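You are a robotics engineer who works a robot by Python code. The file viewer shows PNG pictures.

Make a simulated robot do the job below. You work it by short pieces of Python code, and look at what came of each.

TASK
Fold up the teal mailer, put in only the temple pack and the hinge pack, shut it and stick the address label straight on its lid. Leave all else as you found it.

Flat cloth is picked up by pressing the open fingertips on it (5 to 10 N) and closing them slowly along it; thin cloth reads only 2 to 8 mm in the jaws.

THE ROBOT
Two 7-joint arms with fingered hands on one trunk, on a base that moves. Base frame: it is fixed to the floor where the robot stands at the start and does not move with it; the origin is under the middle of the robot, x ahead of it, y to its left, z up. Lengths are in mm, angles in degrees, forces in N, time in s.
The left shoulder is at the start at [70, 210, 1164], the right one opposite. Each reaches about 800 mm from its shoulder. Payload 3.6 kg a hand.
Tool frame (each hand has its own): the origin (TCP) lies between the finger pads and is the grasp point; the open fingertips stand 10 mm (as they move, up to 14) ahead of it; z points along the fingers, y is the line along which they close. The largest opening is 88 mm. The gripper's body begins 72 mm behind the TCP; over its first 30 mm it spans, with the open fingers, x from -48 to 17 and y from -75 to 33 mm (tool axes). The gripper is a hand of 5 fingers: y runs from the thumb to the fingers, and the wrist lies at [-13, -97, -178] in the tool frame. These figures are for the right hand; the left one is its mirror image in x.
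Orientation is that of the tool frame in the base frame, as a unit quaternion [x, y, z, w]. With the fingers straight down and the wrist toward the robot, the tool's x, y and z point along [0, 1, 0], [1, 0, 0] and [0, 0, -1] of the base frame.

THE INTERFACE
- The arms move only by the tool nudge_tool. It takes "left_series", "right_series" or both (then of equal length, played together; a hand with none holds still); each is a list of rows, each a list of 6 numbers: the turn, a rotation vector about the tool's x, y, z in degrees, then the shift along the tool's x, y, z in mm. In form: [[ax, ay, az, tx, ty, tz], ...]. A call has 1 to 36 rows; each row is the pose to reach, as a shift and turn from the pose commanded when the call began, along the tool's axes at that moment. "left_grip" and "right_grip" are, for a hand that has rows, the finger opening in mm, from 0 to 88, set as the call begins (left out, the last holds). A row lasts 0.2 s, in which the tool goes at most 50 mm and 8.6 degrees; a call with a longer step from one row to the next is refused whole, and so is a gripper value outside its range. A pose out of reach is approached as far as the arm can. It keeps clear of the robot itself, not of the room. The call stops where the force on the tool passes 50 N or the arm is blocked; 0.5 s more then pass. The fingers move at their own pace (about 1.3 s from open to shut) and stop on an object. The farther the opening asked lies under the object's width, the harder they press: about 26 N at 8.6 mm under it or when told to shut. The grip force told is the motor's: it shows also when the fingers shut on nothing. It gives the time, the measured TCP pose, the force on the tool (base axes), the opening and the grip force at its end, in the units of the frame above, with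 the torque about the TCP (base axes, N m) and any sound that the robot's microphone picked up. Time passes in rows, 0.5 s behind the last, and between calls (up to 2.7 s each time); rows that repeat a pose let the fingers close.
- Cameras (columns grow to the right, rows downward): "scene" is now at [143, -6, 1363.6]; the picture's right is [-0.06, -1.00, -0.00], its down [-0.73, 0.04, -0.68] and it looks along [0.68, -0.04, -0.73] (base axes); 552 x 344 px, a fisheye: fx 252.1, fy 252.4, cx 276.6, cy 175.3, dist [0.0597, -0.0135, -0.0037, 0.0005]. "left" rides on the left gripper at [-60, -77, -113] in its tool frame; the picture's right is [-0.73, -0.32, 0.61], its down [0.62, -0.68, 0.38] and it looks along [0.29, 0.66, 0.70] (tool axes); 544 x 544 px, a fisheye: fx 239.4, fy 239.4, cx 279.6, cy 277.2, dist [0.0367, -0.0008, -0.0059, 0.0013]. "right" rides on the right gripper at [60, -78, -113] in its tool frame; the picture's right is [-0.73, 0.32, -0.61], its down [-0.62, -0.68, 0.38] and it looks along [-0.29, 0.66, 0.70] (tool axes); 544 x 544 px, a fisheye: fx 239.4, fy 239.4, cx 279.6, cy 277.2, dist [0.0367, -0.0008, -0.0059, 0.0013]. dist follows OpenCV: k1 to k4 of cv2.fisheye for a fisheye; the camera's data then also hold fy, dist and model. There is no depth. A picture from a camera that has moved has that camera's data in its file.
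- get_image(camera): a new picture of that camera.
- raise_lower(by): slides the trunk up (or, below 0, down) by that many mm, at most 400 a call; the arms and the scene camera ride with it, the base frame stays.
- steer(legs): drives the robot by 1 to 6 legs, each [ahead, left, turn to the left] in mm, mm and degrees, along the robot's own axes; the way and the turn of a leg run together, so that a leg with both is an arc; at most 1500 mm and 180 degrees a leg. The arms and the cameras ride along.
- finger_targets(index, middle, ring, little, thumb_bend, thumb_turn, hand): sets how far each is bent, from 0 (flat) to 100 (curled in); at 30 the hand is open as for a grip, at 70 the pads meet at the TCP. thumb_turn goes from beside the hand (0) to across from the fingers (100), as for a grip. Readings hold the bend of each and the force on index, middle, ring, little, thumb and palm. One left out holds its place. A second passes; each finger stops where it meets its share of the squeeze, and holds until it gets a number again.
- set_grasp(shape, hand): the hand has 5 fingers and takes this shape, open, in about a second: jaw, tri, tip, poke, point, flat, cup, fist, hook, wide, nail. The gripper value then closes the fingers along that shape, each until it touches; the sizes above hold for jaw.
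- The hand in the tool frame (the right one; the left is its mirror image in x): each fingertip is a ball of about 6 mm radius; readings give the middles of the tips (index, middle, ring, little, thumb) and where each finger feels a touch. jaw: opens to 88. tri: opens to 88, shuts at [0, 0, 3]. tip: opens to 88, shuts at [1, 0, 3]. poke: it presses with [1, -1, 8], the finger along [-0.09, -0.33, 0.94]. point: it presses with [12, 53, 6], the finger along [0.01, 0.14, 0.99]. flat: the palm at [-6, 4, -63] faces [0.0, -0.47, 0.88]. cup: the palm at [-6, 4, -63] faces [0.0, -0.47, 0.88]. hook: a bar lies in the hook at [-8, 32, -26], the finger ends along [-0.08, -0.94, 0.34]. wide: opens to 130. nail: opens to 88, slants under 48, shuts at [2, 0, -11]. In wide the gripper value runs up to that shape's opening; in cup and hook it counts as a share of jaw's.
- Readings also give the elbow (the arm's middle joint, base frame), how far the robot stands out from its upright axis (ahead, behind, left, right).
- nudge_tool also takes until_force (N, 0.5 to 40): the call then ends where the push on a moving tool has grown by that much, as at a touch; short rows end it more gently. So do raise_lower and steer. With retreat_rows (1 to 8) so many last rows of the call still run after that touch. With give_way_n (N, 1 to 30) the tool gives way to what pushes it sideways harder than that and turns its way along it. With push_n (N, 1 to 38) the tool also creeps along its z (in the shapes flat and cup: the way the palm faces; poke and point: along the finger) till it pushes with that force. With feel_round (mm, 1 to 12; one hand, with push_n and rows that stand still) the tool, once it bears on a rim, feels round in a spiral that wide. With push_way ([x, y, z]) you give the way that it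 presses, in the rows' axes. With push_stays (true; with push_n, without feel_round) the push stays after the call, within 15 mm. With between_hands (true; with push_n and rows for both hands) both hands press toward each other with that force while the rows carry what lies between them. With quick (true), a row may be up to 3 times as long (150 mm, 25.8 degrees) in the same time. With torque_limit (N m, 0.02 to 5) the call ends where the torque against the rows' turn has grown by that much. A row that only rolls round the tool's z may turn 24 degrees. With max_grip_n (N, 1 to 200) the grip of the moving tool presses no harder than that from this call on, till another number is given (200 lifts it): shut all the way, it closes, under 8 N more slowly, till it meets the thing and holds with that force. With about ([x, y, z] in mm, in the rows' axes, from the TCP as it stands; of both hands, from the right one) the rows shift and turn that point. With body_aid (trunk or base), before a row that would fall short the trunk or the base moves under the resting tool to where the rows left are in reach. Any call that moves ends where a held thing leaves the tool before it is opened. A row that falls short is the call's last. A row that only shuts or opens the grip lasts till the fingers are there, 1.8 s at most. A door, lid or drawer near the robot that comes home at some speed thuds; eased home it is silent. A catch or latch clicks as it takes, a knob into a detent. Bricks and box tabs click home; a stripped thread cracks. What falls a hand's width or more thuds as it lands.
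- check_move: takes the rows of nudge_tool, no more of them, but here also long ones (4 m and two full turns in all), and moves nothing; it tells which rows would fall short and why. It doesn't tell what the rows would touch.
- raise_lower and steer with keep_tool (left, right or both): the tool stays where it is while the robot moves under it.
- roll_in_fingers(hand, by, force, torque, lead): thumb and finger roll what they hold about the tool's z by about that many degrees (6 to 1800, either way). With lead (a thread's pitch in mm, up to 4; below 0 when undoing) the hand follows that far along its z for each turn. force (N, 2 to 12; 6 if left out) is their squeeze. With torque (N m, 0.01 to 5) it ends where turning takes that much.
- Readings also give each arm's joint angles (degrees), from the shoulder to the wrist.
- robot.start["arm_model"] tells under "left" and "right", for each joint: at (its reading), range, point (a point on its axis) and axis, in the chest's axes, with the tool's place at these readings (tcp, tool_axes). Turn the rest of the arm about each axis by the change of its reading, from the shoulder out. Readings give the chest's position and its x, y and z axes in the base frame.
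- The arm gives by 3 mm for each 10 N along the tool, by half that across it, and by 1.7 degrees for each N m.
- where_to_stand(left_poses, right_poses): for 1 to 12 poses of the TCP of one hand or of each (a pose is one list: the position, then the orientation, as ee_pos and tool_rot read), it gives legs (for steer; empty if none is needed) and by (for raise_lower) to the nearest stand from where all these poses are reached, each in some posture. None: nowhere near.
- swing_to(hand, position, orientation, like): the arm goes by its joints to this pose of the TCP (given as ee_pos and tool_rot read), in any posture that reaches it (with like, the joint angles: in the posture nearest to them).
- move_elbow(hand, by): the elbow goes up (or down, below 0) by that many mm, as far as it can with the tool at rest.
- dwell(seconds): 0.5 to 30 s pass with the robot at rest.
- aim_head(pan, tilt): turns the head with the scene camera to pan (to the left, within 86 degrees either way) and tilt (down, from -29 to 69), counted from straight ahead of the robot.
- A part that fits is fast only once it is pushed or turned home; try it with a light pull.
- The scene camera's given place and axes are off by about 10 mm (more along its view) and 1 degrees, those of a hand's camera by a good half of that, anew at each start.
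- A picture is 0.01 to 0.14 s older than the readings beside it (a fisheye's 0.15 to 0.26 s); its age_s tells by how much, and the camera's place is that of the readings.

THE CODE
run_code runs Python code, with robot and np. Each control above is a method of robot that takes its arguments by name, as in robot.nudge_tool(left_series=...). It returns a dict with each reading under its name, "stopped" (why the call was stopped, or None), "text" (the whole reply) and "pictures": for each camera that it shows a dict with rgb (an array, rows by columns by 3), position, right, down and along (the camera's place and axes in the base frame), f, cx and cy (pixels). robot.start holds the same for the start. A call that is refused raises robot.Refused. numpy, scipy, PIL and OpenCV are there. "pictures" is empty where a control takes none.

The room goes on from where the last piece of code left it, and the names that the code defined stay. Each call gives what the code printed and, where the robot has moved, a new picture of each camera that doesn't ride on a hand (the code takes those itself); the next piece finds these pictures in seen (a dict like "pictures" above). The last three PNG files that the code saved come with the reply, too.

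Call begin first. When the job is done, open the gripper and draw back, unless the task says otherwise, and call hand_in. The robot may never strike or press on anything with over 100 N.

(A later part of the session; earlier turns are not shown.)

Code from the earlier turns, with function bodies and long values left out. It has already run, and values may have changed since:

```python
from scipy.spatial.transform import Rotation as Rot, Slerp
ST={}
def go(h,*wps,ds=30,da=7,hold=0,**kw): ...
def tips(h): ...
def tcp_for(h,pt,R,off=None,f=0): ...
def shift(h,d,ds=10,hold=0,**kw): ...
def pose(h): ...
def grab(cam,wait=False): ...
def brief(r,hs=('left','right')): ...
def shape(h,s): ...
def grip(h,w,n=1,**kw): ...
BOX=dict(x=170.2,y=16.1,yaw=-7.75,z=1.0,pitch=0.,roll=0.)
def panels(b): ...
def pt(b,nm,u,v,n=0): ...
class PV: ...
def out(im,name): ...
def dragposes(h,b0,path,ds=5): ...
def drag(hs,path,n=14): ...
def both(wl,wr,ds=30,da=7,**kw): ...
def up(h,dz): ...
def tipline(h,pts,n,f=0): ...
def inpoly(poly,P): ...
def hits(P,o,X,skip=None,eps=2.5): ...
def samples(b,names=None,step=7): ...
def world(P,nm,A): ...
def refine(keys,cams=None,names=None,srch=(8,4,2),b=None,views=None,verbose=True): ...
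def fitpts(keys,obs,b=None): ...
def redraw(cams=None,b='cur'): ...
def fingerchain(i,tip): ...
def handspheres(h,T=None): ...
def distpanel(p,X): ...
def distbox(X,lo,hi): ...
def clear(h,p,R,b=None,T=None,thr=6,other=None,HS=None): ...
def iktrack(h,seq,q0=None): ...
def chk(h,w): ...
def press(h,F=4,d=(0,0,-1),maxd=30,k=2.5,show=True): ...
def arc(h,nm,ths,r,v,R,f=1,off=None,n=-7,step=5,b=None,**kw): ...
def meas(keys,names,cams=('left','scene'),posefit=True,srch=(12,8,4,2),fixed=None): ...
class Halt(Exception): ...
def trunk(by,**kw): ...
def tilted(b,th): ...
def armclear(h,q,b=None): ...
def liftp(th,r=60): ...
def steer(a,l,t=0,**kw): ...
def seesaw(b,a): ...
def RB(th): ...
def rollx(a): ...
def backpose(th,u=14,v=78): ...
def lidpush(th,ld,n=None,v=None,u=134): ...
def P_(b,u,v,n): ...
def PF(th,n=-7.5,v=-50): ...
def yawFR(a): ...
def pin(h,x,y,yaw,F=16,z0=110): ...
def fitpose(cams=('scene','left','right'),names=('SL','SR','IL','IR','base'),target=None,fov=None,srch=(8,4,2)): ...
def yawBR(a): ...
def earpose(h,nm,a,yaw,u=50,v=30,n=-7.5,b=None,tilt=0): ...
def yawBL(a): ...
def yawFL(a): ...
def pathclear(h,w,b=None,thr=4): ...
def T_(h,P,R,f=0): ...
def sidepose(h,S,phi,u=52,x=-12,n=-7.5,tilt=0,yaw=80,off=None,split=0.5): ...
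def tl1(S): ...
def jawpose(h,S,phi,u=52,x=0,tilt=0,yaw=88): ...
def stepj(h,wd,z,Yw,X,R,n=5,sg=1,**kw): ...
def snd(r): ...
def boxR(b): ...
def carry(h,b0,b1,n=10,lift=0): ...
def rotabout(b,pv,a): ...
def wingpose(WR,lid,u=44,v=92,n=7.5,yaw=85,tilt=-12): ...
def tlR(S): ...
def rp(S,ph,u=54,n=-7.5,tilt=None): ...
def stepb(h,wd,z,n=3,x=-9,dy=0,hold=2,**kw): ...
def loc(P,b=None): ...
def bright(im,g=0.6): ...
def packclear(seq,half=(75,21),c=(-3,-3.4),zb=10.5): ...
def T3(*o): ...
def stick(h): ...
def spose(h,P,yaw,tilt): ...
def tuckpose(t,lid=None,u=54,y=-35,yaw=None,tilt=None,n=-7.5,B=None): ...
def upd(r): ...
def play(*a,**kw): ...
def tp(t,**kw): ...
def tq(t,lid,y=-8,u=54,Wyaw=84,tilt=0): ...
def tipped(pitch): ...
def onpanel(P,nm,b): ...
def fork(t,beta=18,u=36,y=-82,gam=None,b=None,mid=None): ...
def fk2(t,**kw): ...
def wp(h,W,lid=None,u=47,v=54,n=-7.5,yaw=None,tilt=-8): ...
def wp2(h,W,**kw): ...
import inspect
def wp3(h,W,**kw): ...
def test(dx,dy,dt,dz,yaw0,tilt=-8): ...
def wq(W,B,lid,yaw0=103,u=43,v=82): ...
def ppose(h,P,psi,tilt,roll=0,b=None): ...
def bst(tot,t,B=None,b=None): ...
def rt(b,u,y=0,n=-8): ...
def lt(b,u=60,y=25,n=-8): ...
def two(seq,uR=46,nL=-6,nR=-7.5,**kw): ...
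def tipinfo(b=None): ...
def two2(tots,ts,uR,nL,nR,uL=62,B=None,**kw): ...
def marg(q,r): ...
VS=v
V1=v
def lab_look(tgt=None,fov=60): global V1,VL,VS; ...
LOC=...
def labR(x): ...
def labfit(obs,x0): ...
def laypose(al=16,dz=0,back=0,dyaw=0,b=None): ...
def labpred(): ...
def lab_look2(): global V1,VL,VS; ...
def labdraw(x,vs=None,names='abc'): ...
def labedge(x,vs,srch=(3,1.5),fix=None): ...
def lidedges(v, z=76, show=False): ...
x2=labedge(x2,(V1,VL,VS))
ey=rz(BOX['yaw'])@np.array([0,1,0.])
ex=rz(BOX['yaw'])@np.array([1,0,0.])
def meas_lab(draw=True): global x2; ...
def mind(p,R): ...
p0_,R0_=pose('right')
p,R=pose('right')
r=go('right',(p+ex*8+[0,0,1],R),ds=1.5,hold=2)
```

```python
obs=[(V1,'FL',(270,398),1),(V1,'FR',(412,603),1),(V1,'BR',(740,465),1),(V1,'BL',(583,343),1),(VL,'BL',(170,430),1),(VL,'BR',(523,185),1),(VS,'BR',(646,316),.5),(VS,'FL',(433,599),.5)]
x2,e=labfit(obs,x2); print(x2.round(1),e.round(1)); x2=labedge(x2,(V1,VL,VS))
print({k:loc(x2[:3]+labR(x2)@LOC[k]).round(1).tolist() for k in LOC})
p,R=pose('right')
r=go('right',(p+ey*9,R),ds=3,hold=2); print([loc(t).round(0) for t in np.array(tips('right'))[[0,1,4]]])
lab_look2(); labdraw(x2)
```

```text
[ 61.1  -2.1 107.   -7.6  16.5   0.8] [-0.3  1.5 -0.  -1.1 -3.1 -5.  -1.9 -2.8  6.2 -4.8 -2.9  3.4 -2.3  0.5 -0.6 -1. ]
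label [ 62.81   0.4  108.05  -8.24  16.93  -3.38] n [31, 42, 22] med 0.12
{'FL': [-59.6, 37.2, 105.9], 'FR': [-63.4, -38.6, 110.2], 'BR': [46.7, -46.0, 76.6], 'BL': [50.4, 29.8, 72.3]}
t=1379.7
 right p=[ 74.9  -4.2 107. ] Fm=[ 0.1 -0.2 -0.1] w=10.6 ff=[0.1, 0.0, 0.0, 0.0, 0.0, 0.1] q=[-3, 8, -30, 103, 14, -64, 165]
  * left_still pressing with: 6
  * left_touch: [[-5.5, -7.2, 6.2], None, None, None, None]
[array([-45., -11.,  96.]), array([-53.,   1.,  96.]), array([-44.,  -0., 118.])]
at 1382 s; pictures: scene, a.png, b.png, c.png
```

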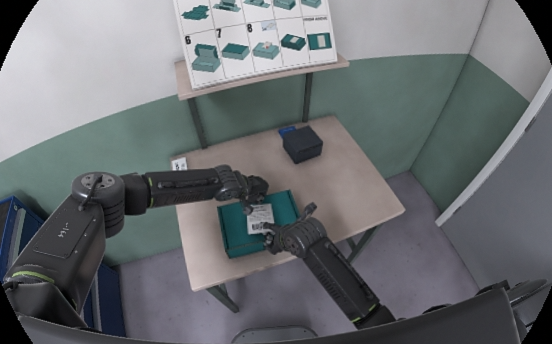

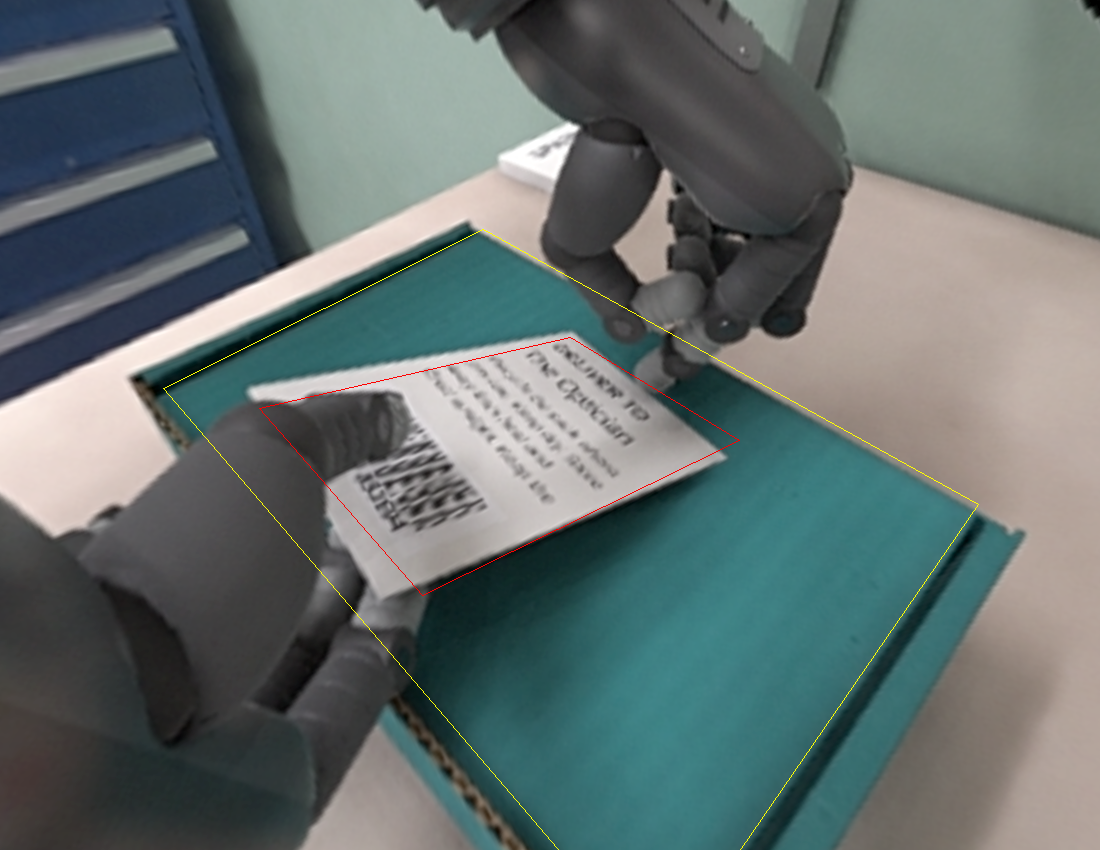

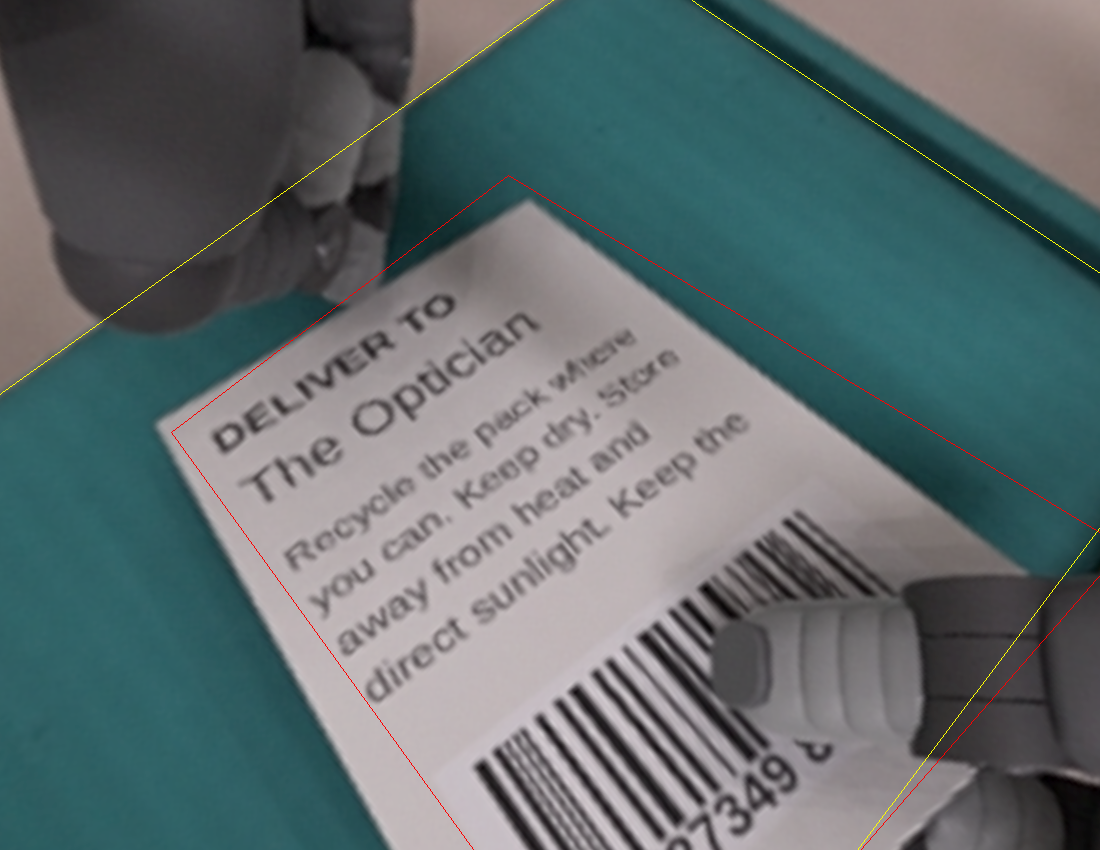

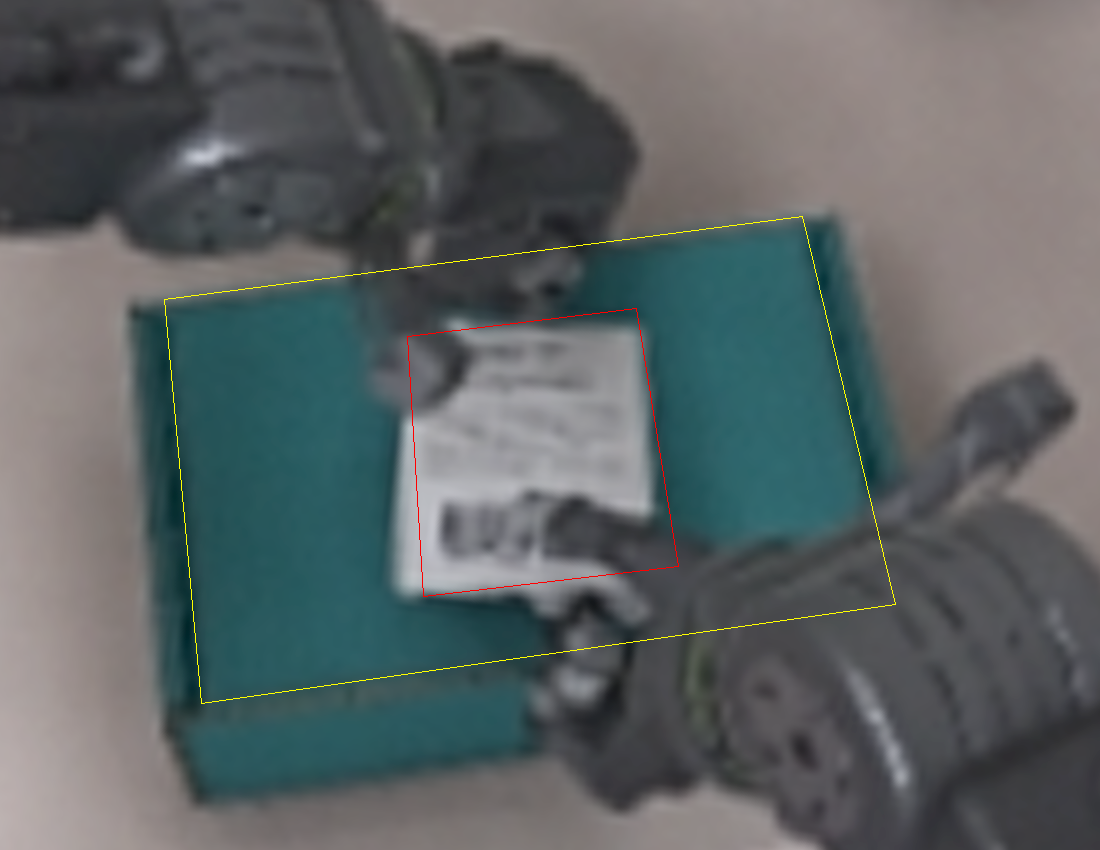

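```python
p,R=pose('right')
r=go('right',(p-ey*17,R),ds=3,hold=2,quiet=True)
shift('left',[0,0,22],ds=6,quiet=True)
for i in range(2):
    r=grip('right',0,n=5,max_grip_n=6); print(ST['right_finger forces'],ST.get('right_touch'))
    if ST['right_finger forces'][4]>2: break
lab_look2(); labdraw(None); print([loc(t).round(0) for t in np.array(tips('right'))[[0,1,4]]])
```

```text
[2.9, 3.2, 0.0, 0.0, 6.0, 0.0] [[7.5, 0.7, 3.5], [-7.3, -0.3, 4.3], None, None, [0.3, -0.2, 2.5]]
[array([-45., -26., 101.]), array([-53., -14., 103.]), array([-45., -19., 112.])]
at 1388 s; pictures: scene, a.png, b.png, c.png
```

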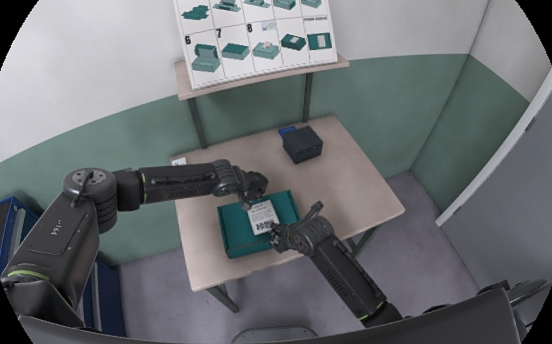

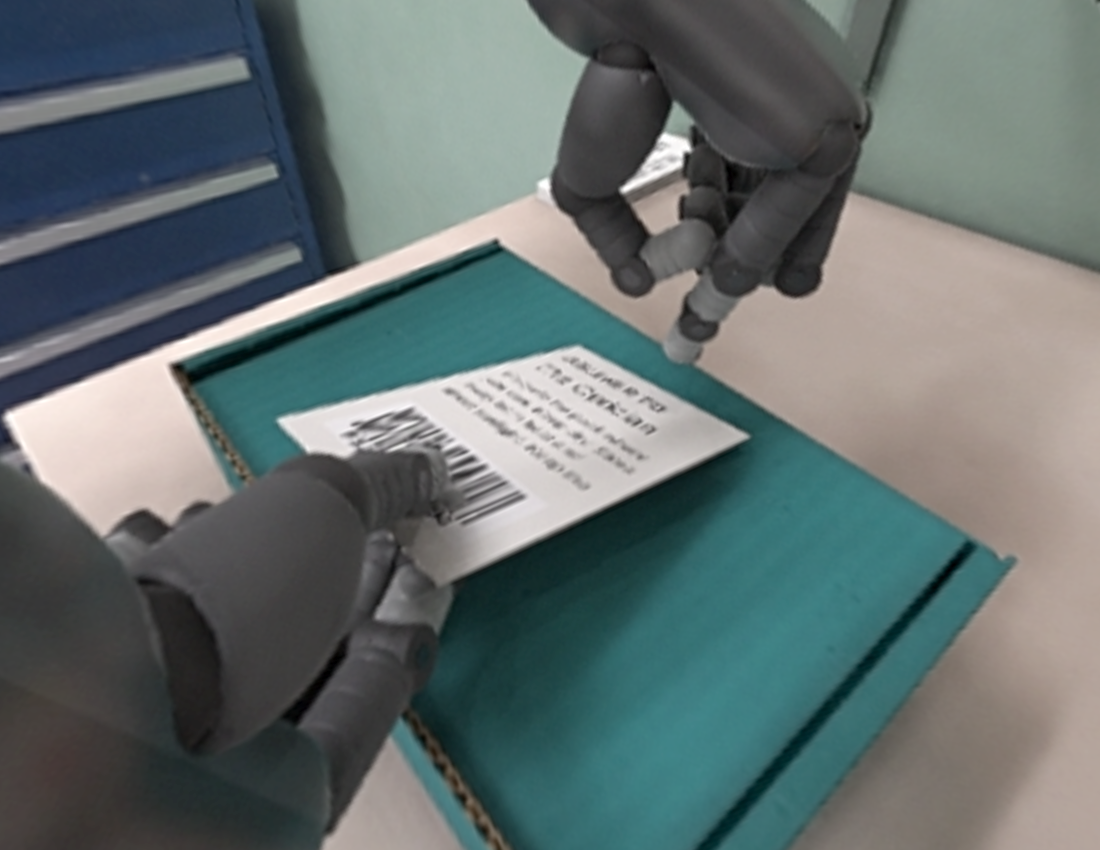

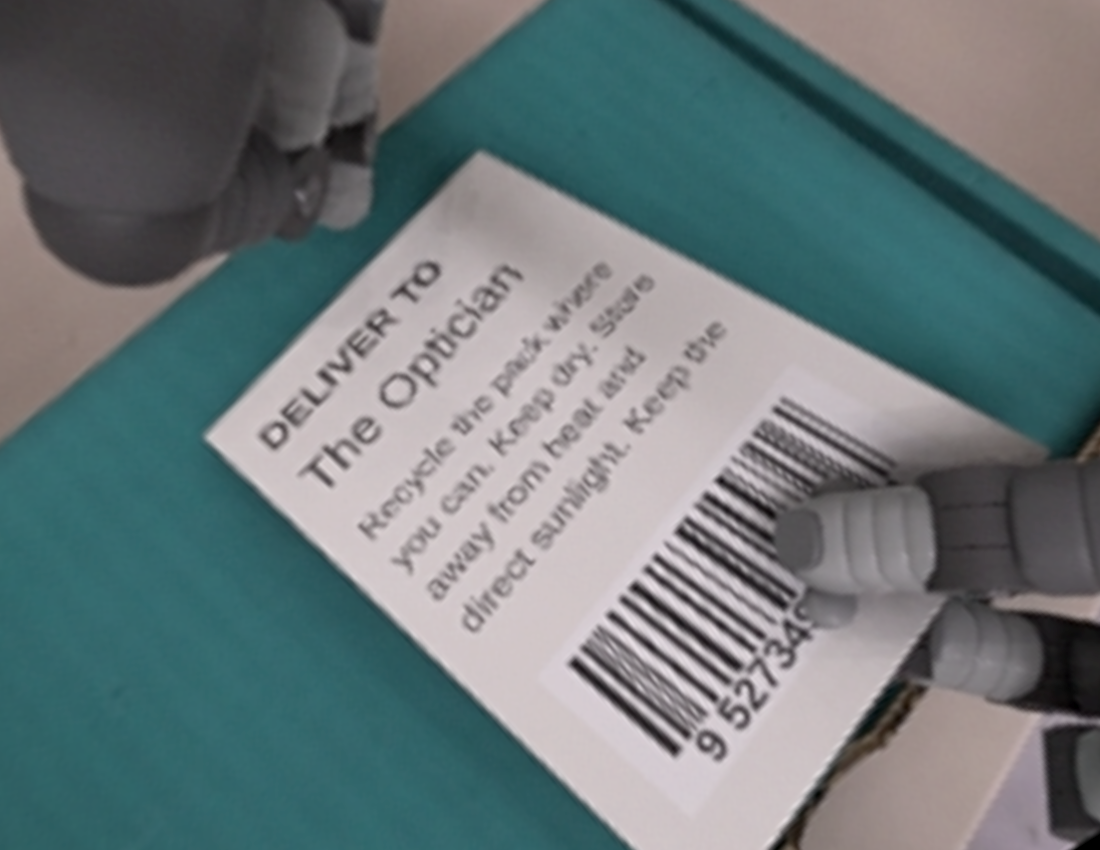

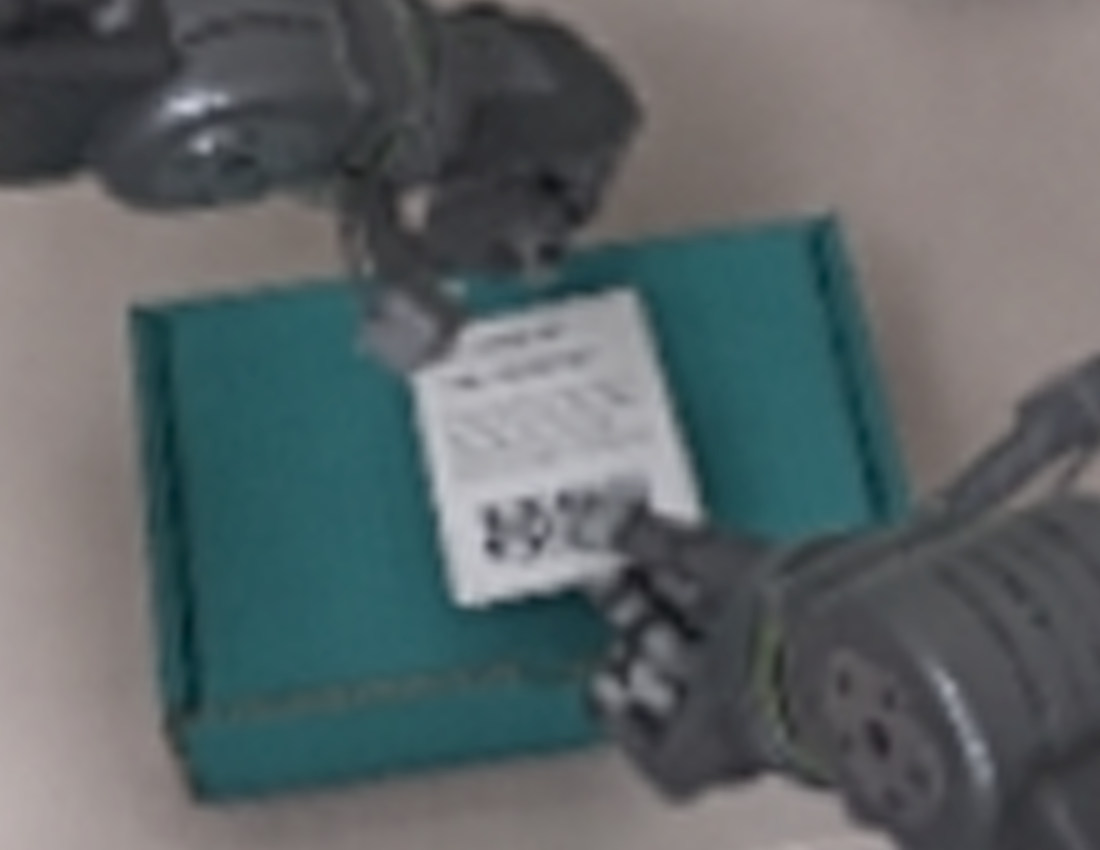

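```python
src=inspect.getsource(labedge).replace("(sm(0,i_)>150)","(sm(0,i_)>105)&(np.abs(sm(1,i_)-sm(0,i_))<16)&(sm(0,i_)-sm(0,o)>55)").replace("f_scale=.7","f_scale=max(.7,S/3)").replace("srch=(3,1.5)","srch=(7,4,2,1.5)")
exec(src)
obs=[(V1,'FL',(277,417),1),(V1,'FR',(438,586),1),(V1,'BR',(750,436),1),(V1,'BL',(579,345),1),(VL,'BL',(203,437),1),(VL,'BR',(479,150),1),(VS,'BR',(633,289),.5),(VS,'FL',(455,606),.5)]
x2,e=labfit(obs,x2); print(x2.round(1),e.round(1)); x2=labedge(x2,(V1,VL,VS))
print({k:loc(x2[:3]+labR(x2)@LOC[k]).round(1).tolist() for k in LOC})
p,R=pose('right'); LP=R.T@(x2[:3]-p); LR=R.T@labR(x2)
XF=60.5; YC=-14
xa=laypose(17,1.5); print((xa[0]-p).round(1),np.degrees(Rot.from_matrix(xa[1]@R.T).as_rotvec()).round(1),mind(*xa))
```

```text
[ 61.2  -8.3 107.4  -3.4  13.6  -4.6] [ 4.4  2.   1.9 -2.3 -4.2 -5.8 -0.8 -4.9  2.4 -2.   4.3  4.2 -0.  -0.9 -0.2  1. ]
label [ 62.35  -8.31 109.93  -3.17  15.12  -7.47] n [42, 70, 72] med 0.2
{'FL': [-63.4, 28.2, 105.2], 'FR': [-59.2, -47.1, 114.7], 'BR': [52.1, -44.7, 84.6], 'BL': [47.9, 30.6, 75.1]}
[10.3 -5.6 -1.6] [ 7.3  1.4 -3.3] 7.7468224721818615
at 1388 s; pictures: none, as the robot has not moved
```

```python
p,R=pose('right')
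r=go('right',(p+[0,0,5],R),laypose(17,6),laypose(17,2),ds=3,da=2.5,hold=2)
x2=labpred(); meas_lab(False)
r=grip('right',10,n=4); brief(r); print([loc(t).round(0) for t in np.array(tips('right'))[[0,1,4]]],mind(*pose('right')))
x2[2]-=4; x2[4]-=2
meas_lab()
```

```text
t=1390.0
 right p=[ 83.6 -27.8 105.2] Fm=[ 0.4  0.1 -0.4] w=0.0 ff=[2.8, 3.4, 0.1, 0.0, 6.3, 0.0] q=[-2, 9, -25, 101, 23, -62, 164]
  * right_touch: [[7.5, 1.9, 3.3], [-7.5, -0.9, 2.8], None, None, [-0.3, 0.0, 2.9]]
label [ 73.6  -15.39 108.48  -4.77  16.2   -1.48] n [36, 78, 58] med 0.18
label [ 69.65 -17.96 109.59  -4.2   16.35   0.88] n [56] med 0.08
   right label-lid angle 0.28 n 64
label [ 73.74 -15.25 110.04  -4.82  16.67  -0.13] n [78] med 0.11
   left label-lid angle -0.24 n 41
{'FL': [-49.6, 22.4, 107.5], 'FR': [-49.5, -53.6, 109.4], 'BR': [61.2, -54.3, 77.3], 'BL': [61.1, 21.6, 75.4]}
t=1393.3
 left p=[176.7 -22.6 100.4] Fm=[-0. -0. -0.] w=0.3 ff=[0.0, 0.1, 0.0, 0.0, 0.0, 0.0] q=[66, 20, -108, 72, 58, -24, 24]
 right p=[ 83.7 -27.7 105.3] Fm=[0.1 0.2 0.2] w=11.8 ff=[0.0, 1.1, 0.0, 0.0, 0.1, 0.1] q=[-2, 9, -25, 101, 23, -62, 164]
  * right_touch: [None, [-6.4, 42.7, -23.9], None, None, None]
[array([-36., -33.,  93.]), array([-43., -20.,  96.]), array([-34., -25., 116.])] 2.248758191867699
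label [ 72.09 -15.4  104.28  -5.59  14.86  -1.57] n [29, 76, 58] med 0.21
label [ 66.58 -17.6  105.7   -5.51  14.46   0.05] n [44] med 0.08
   right label-lid angle -1.0 n 64
label [ 72.23 -15.3  105.62  -5.61  15.31  -0.58] n [76] med 0.13
   left label-lid angle -1.04 n 20
{'FL': [-50.5, 22.2, 103.3], 'FR': [-51.6, -53.7, 105.3], 'BR': [59.8, -56.1, 75.7], 'BL': [60.9, 19.9, 73.7]}
at 1395 s; pictures: scene, a.png, b.png, c.png
```

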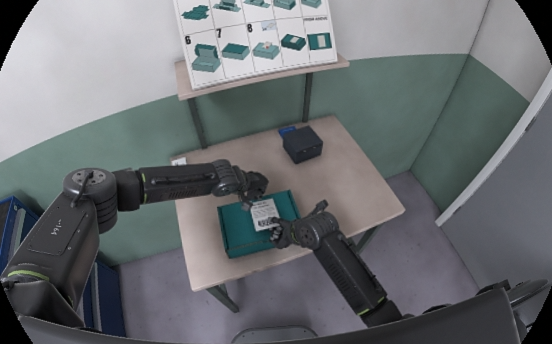

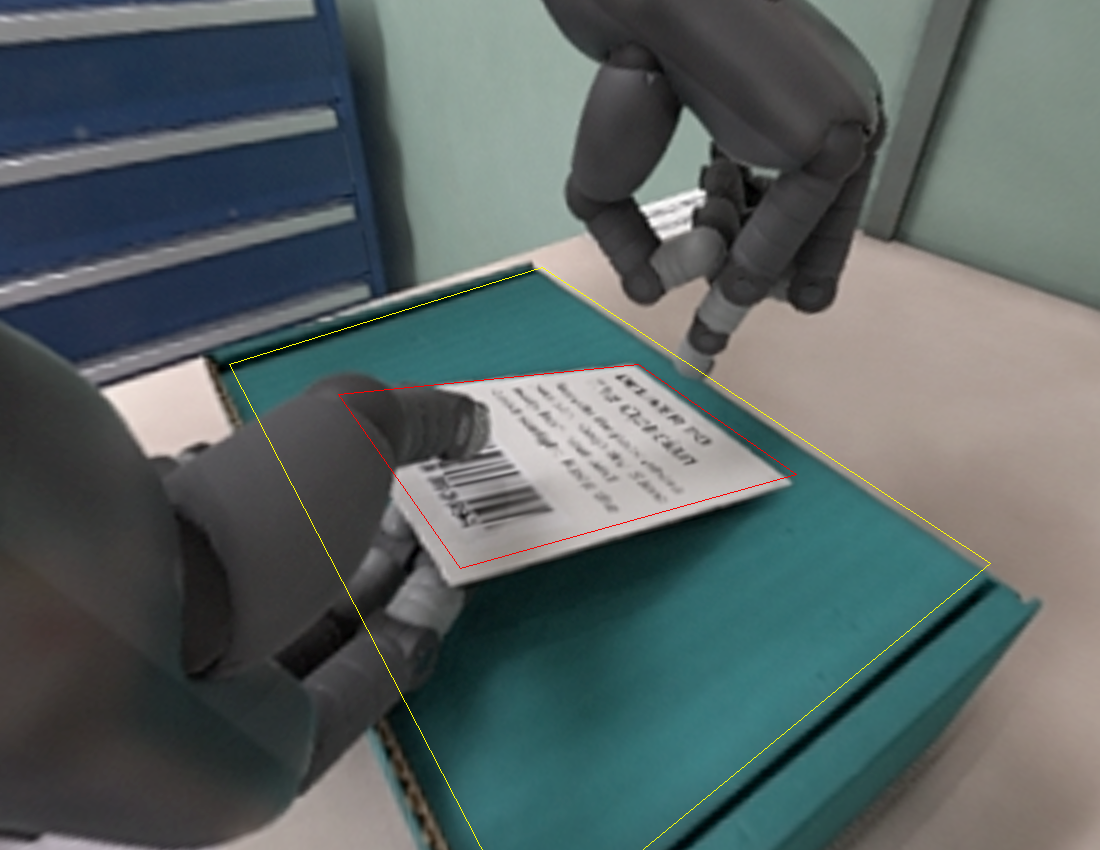

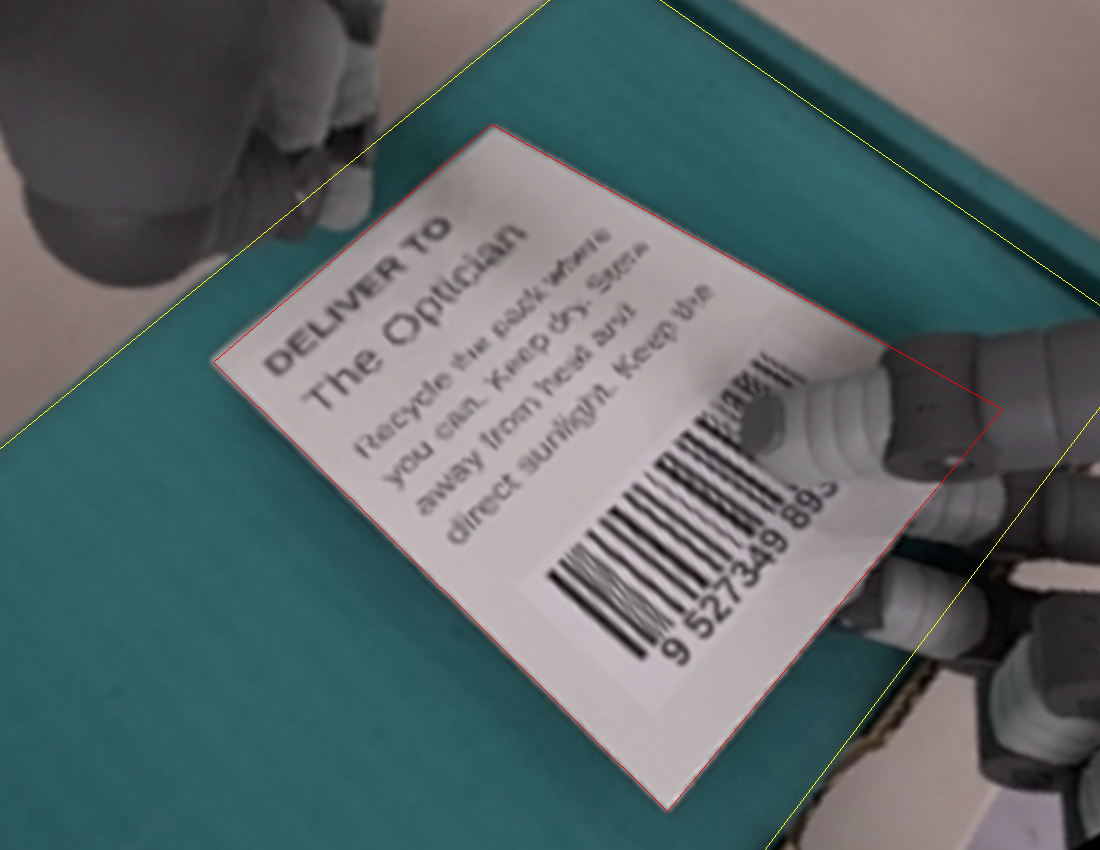

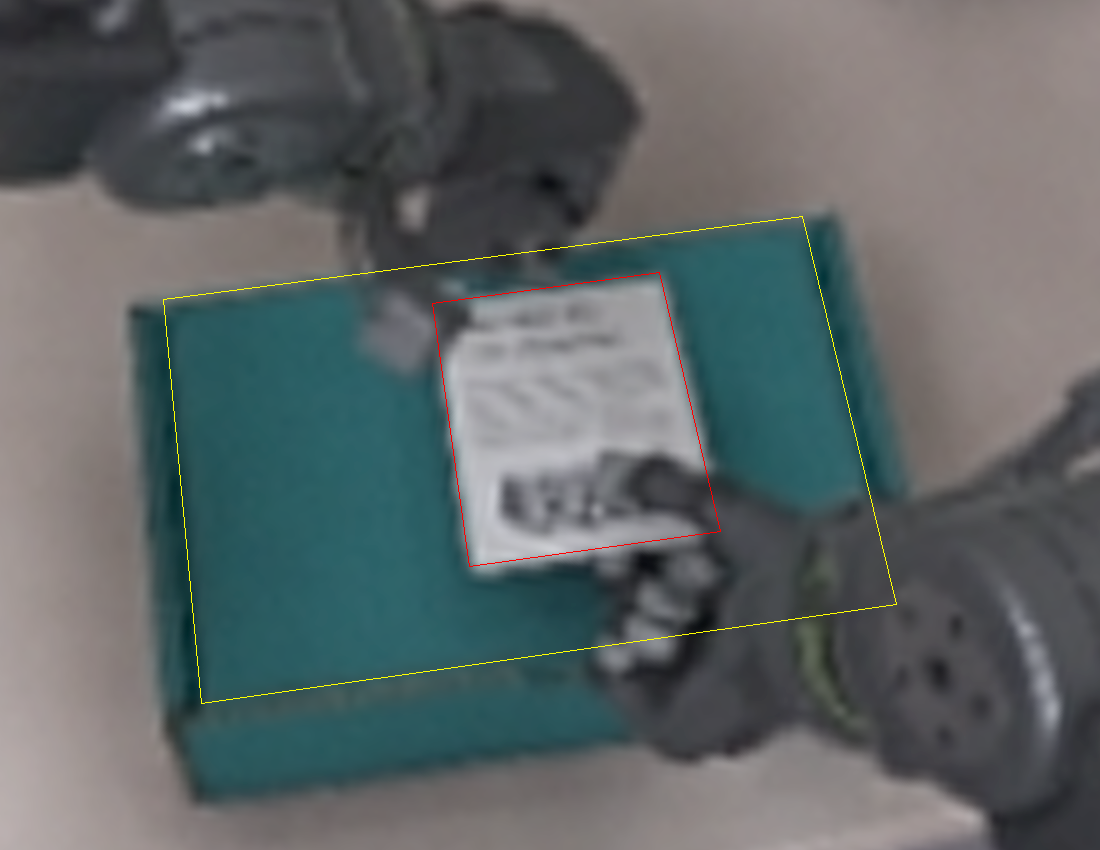

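```python
def nud(h,d,n=3):
    return upd(robot.nudge_tool(**{h+'_series':[[0,0,0,*(pose(h)[1].T@np.array(d,float)).tolist()]]*n}))
RLp=pose('left')[1]; P=pt(BOX,'base',36,-22,0); P[2]=95
go('left',(tcp_for('left',P,RLp),RLp),ds=5,hold=2,quiet=True); print(loc(tips('left')[0]).round(1),ST['left_fingertips'][0])
nud('right',-ey*1.8+[0,0,2.2]); print(pose('right')[0].round(1),ST['right_finger forces'],[loc(t).round(0) for t in np.array(tips('right'))[[0,1,4]]])
meas_lab()
```

```text
[ 35.4 -21.9  94.9] [-2.5, -0.8, 1.6]
[ 82.2 -30.9 107. ] [0.0, 0.0, 0.0, 0.0, 0.0, 0.0] [array([-37., -37.,  95.]), array([-45., -23.,  96.]), array([-35., -29., 117.])]
label [ 70.88 -17.23 106.72  -4.4   16.56  -0.76] n [37, 54, 42] med 0.2
label [ 68.04 -20.51 107.49  -3.6   15.89   0.41] n [36] med 0.09
   right label-lid angle 0.88 n 41
label [ 70.99 -17.3  106.18  -4.19  15.9   -0.94] n [55] med 0.09
   left label-lid angle 0.46 n 25
{'FL': [-52.3, 20.3, 106.2], 'FR': [-52.0, -55.7, 107.2], 'BR': [58.6, -55.7, 74.3], 'BL': [58.3, 20.3, 73.4]}
at 1399 s; pictures: scene, a.png, b.png, c.png
```

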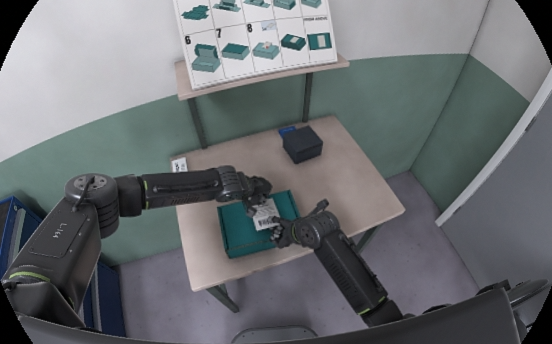

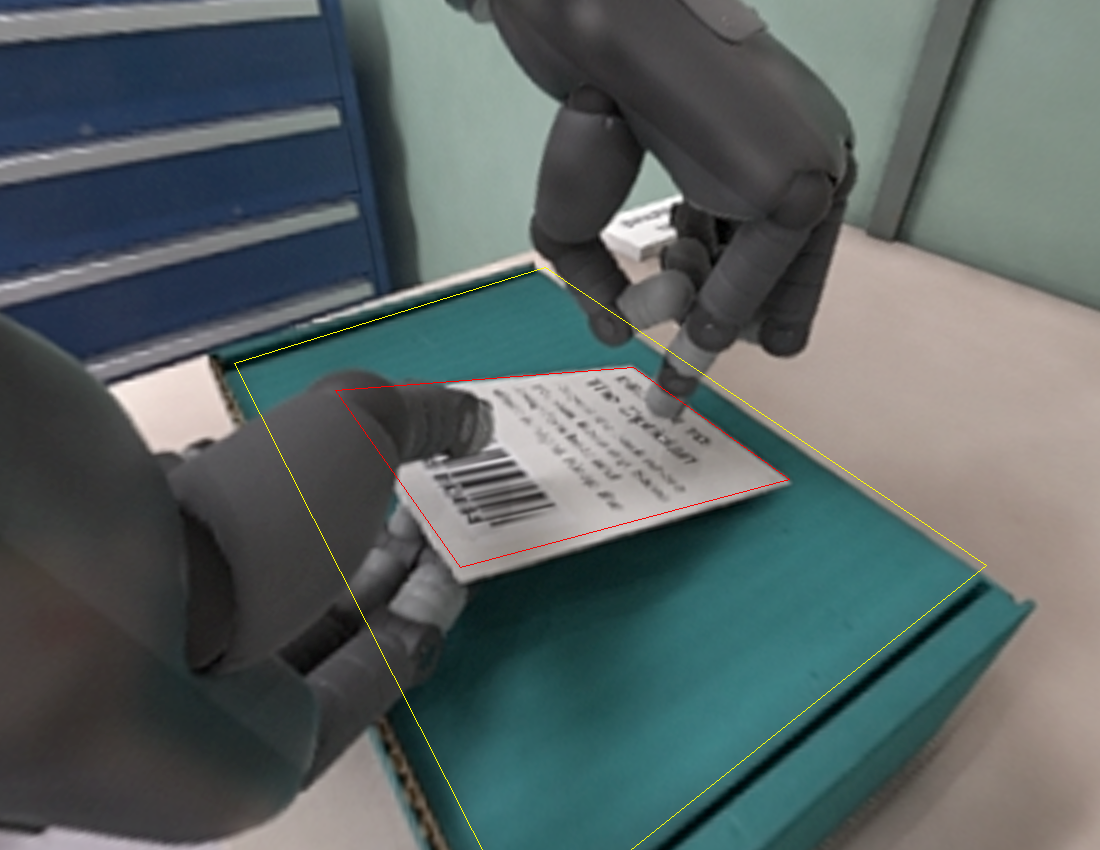

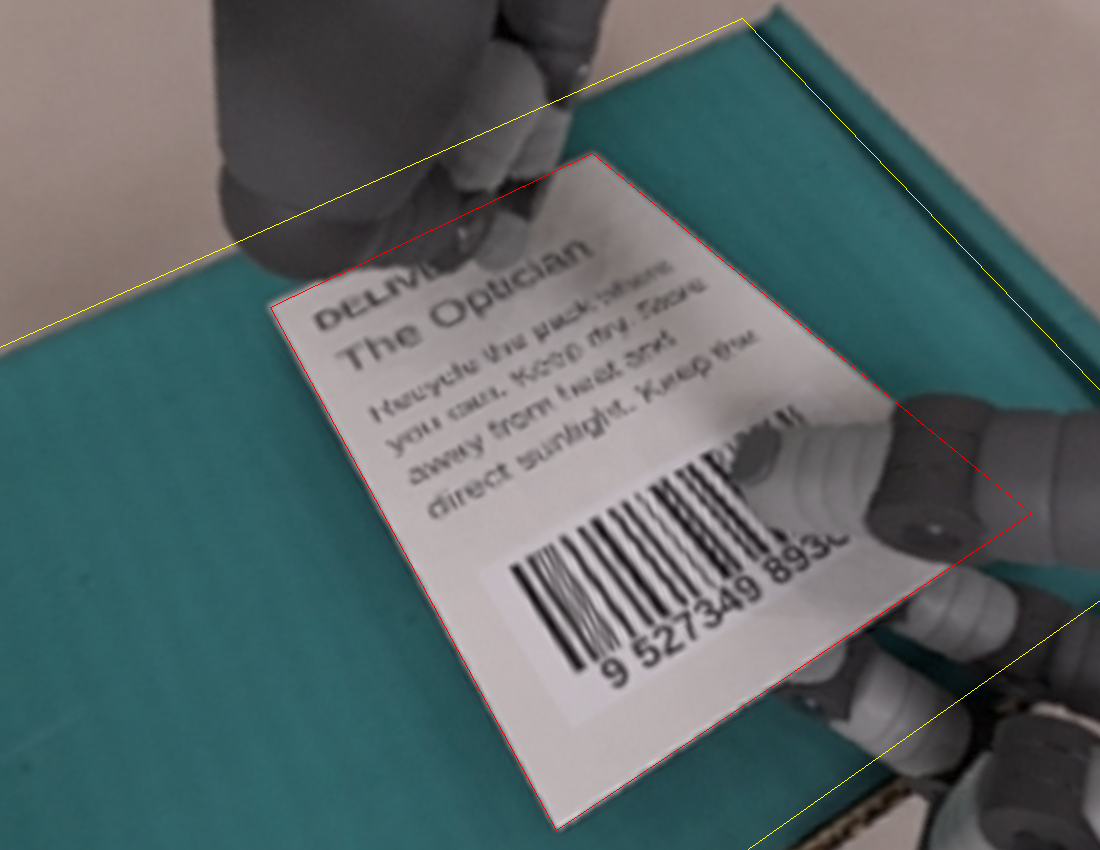

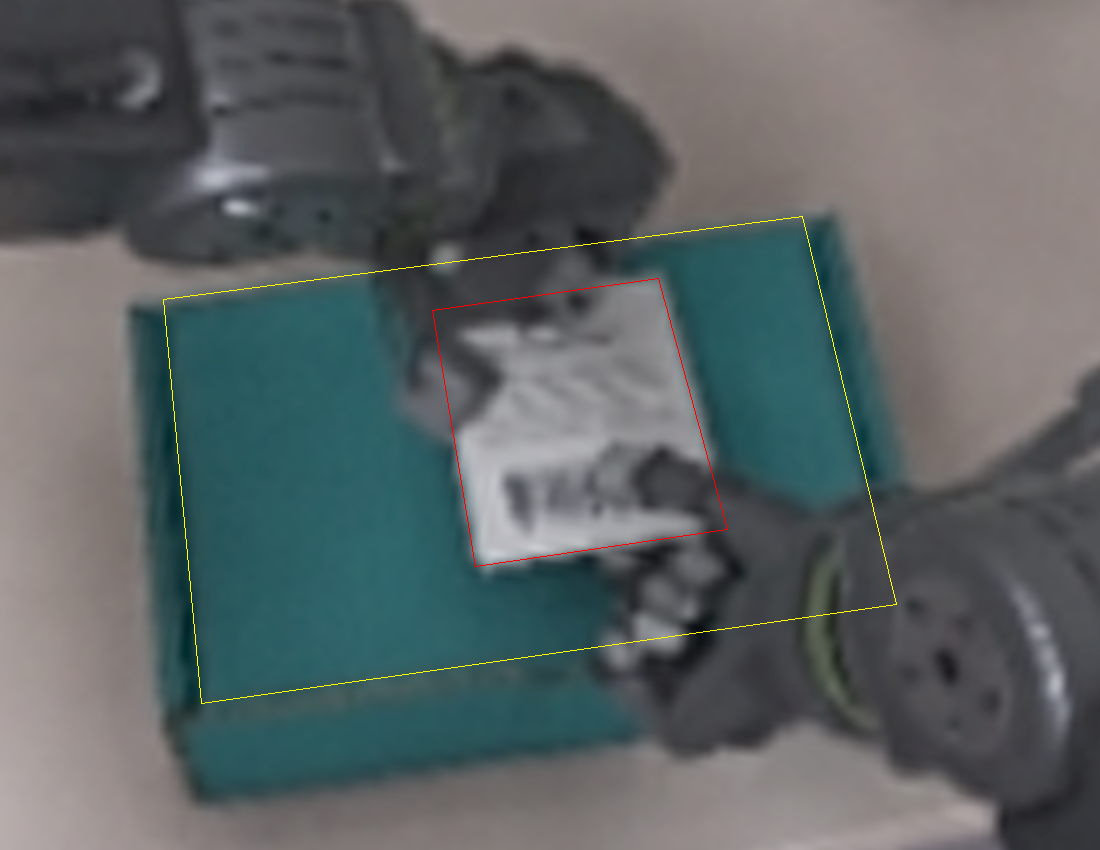

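```python
P=pt(BOX,'base',35,-31,0); P[2]=92.5
go('left',(tcp_for('left',P,RLp),RLp),ds=4,hold=2,quiet=True); print(loc(tips('left')[0]).round(1))
p,R=pose('right'); sl=-ex*np.cos(np.radians(14))+np.array([0,0,np.sin(np.radians(14))])
rowsR=[[0,0,0,*(R.T@(sl*d)).tolist()] for d in (24,46,46,46)]
print(robot.check_move(right_series=rowsR)['text'][:200])
def quickang():
    global x2,VL
    VL=PV(grab('left',True),pt(BOX,'base',0,-10,90),65,1100,850); x2=labedge(x2,(VL,),fix=[.02,.02,.3,.02,.3,.3]); return x2[3]+4.5
print('angle',quickang())
rowsL=[[0,0,0,*(RLp.T@np.array([0,0,-d])).tolist()] for d in np.arange(0.6,7.3,0.6)]
r=upd(robot.nudge_tool(left_series=rowsL,until_force=1.2)); print(r['stopped'],ST['left_finger forces'],loc(tips('left')[0]).round(1))
for i in range(3):
    if ST['left_finger forces'][0]>0.6: break
    nud('left',[0,0,-0.7],2); print(ST['left_finger forces'],loc(tips('left')[0]).round(1))
a=quickang(); print('angle',a,ST['left_finger forces'],ST['right_finger forces'])
if abs(a)<1.0 and ST['left_finger forces'][0]>0.6:
    r=upd(robot.nudge_tool(right_series=rowsR)); brief(r); print(snd(r))
    x2[2]=74; x2[4]=0; x2[5]=0; x2[:3]-=ex*4.5
lab_look2(); labdraw(x2)
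```

```text
[ 34.2 -29.6  91.9]
every row is in reach
right fingertips at the last pose, as now bent (base frame): [[483.0, 162.0, 927.0], [480.0, 177.0, 928.0], [436.0, 178.0, 962.0], [430.0, 187.0, 966.0], [488.0, 168.0, 951.0]]
label [ 71.37 -18.72 106.7   -4.21  15.64  -1.15] n [50] med 0.1
angle 0.2928494078843107
stopped in row 9 (left hand): the force on the tool changed by as much as was asked; the commanded pose now lies on the row's line, as far along as the tool got [1.3, 0.0, 0.1, 0.1, 0.0, 0.0] [ 34.6 -32.5  87.5]
label [ 71.57 -18.17 104.82  -4.01  15.12  -1.12] n [51] med 0.1
angle 0.49010515133584764 [1.5, 0.0, 0.0, 0.1, 0.0, 0.0] [0.2, 0.2, 0.1, 0.1, 0.0, 0.0]
t=1404.5
 left p=[158.4 -36.9  89.8] Fm=[-0.2 -0.1  0.3] w=0.3 ff=[0.1, 0.0, 0.0, 0.0, 0.1, 0.1] q=[64, 18, -106, 72, 51, -26, 28]
 right p=[ 39.  -25.8 120.3] Fm=[-0.5 -0.2  0.7] w=12.2 ff=[0.0, 0.0, 0.0, 0.0, 0.0, 0.0] q=[-10, 11, -24, 111, 22, -65, 166]
None
at 1406 s; pictures: scene, a.png, b.png, c.png
```

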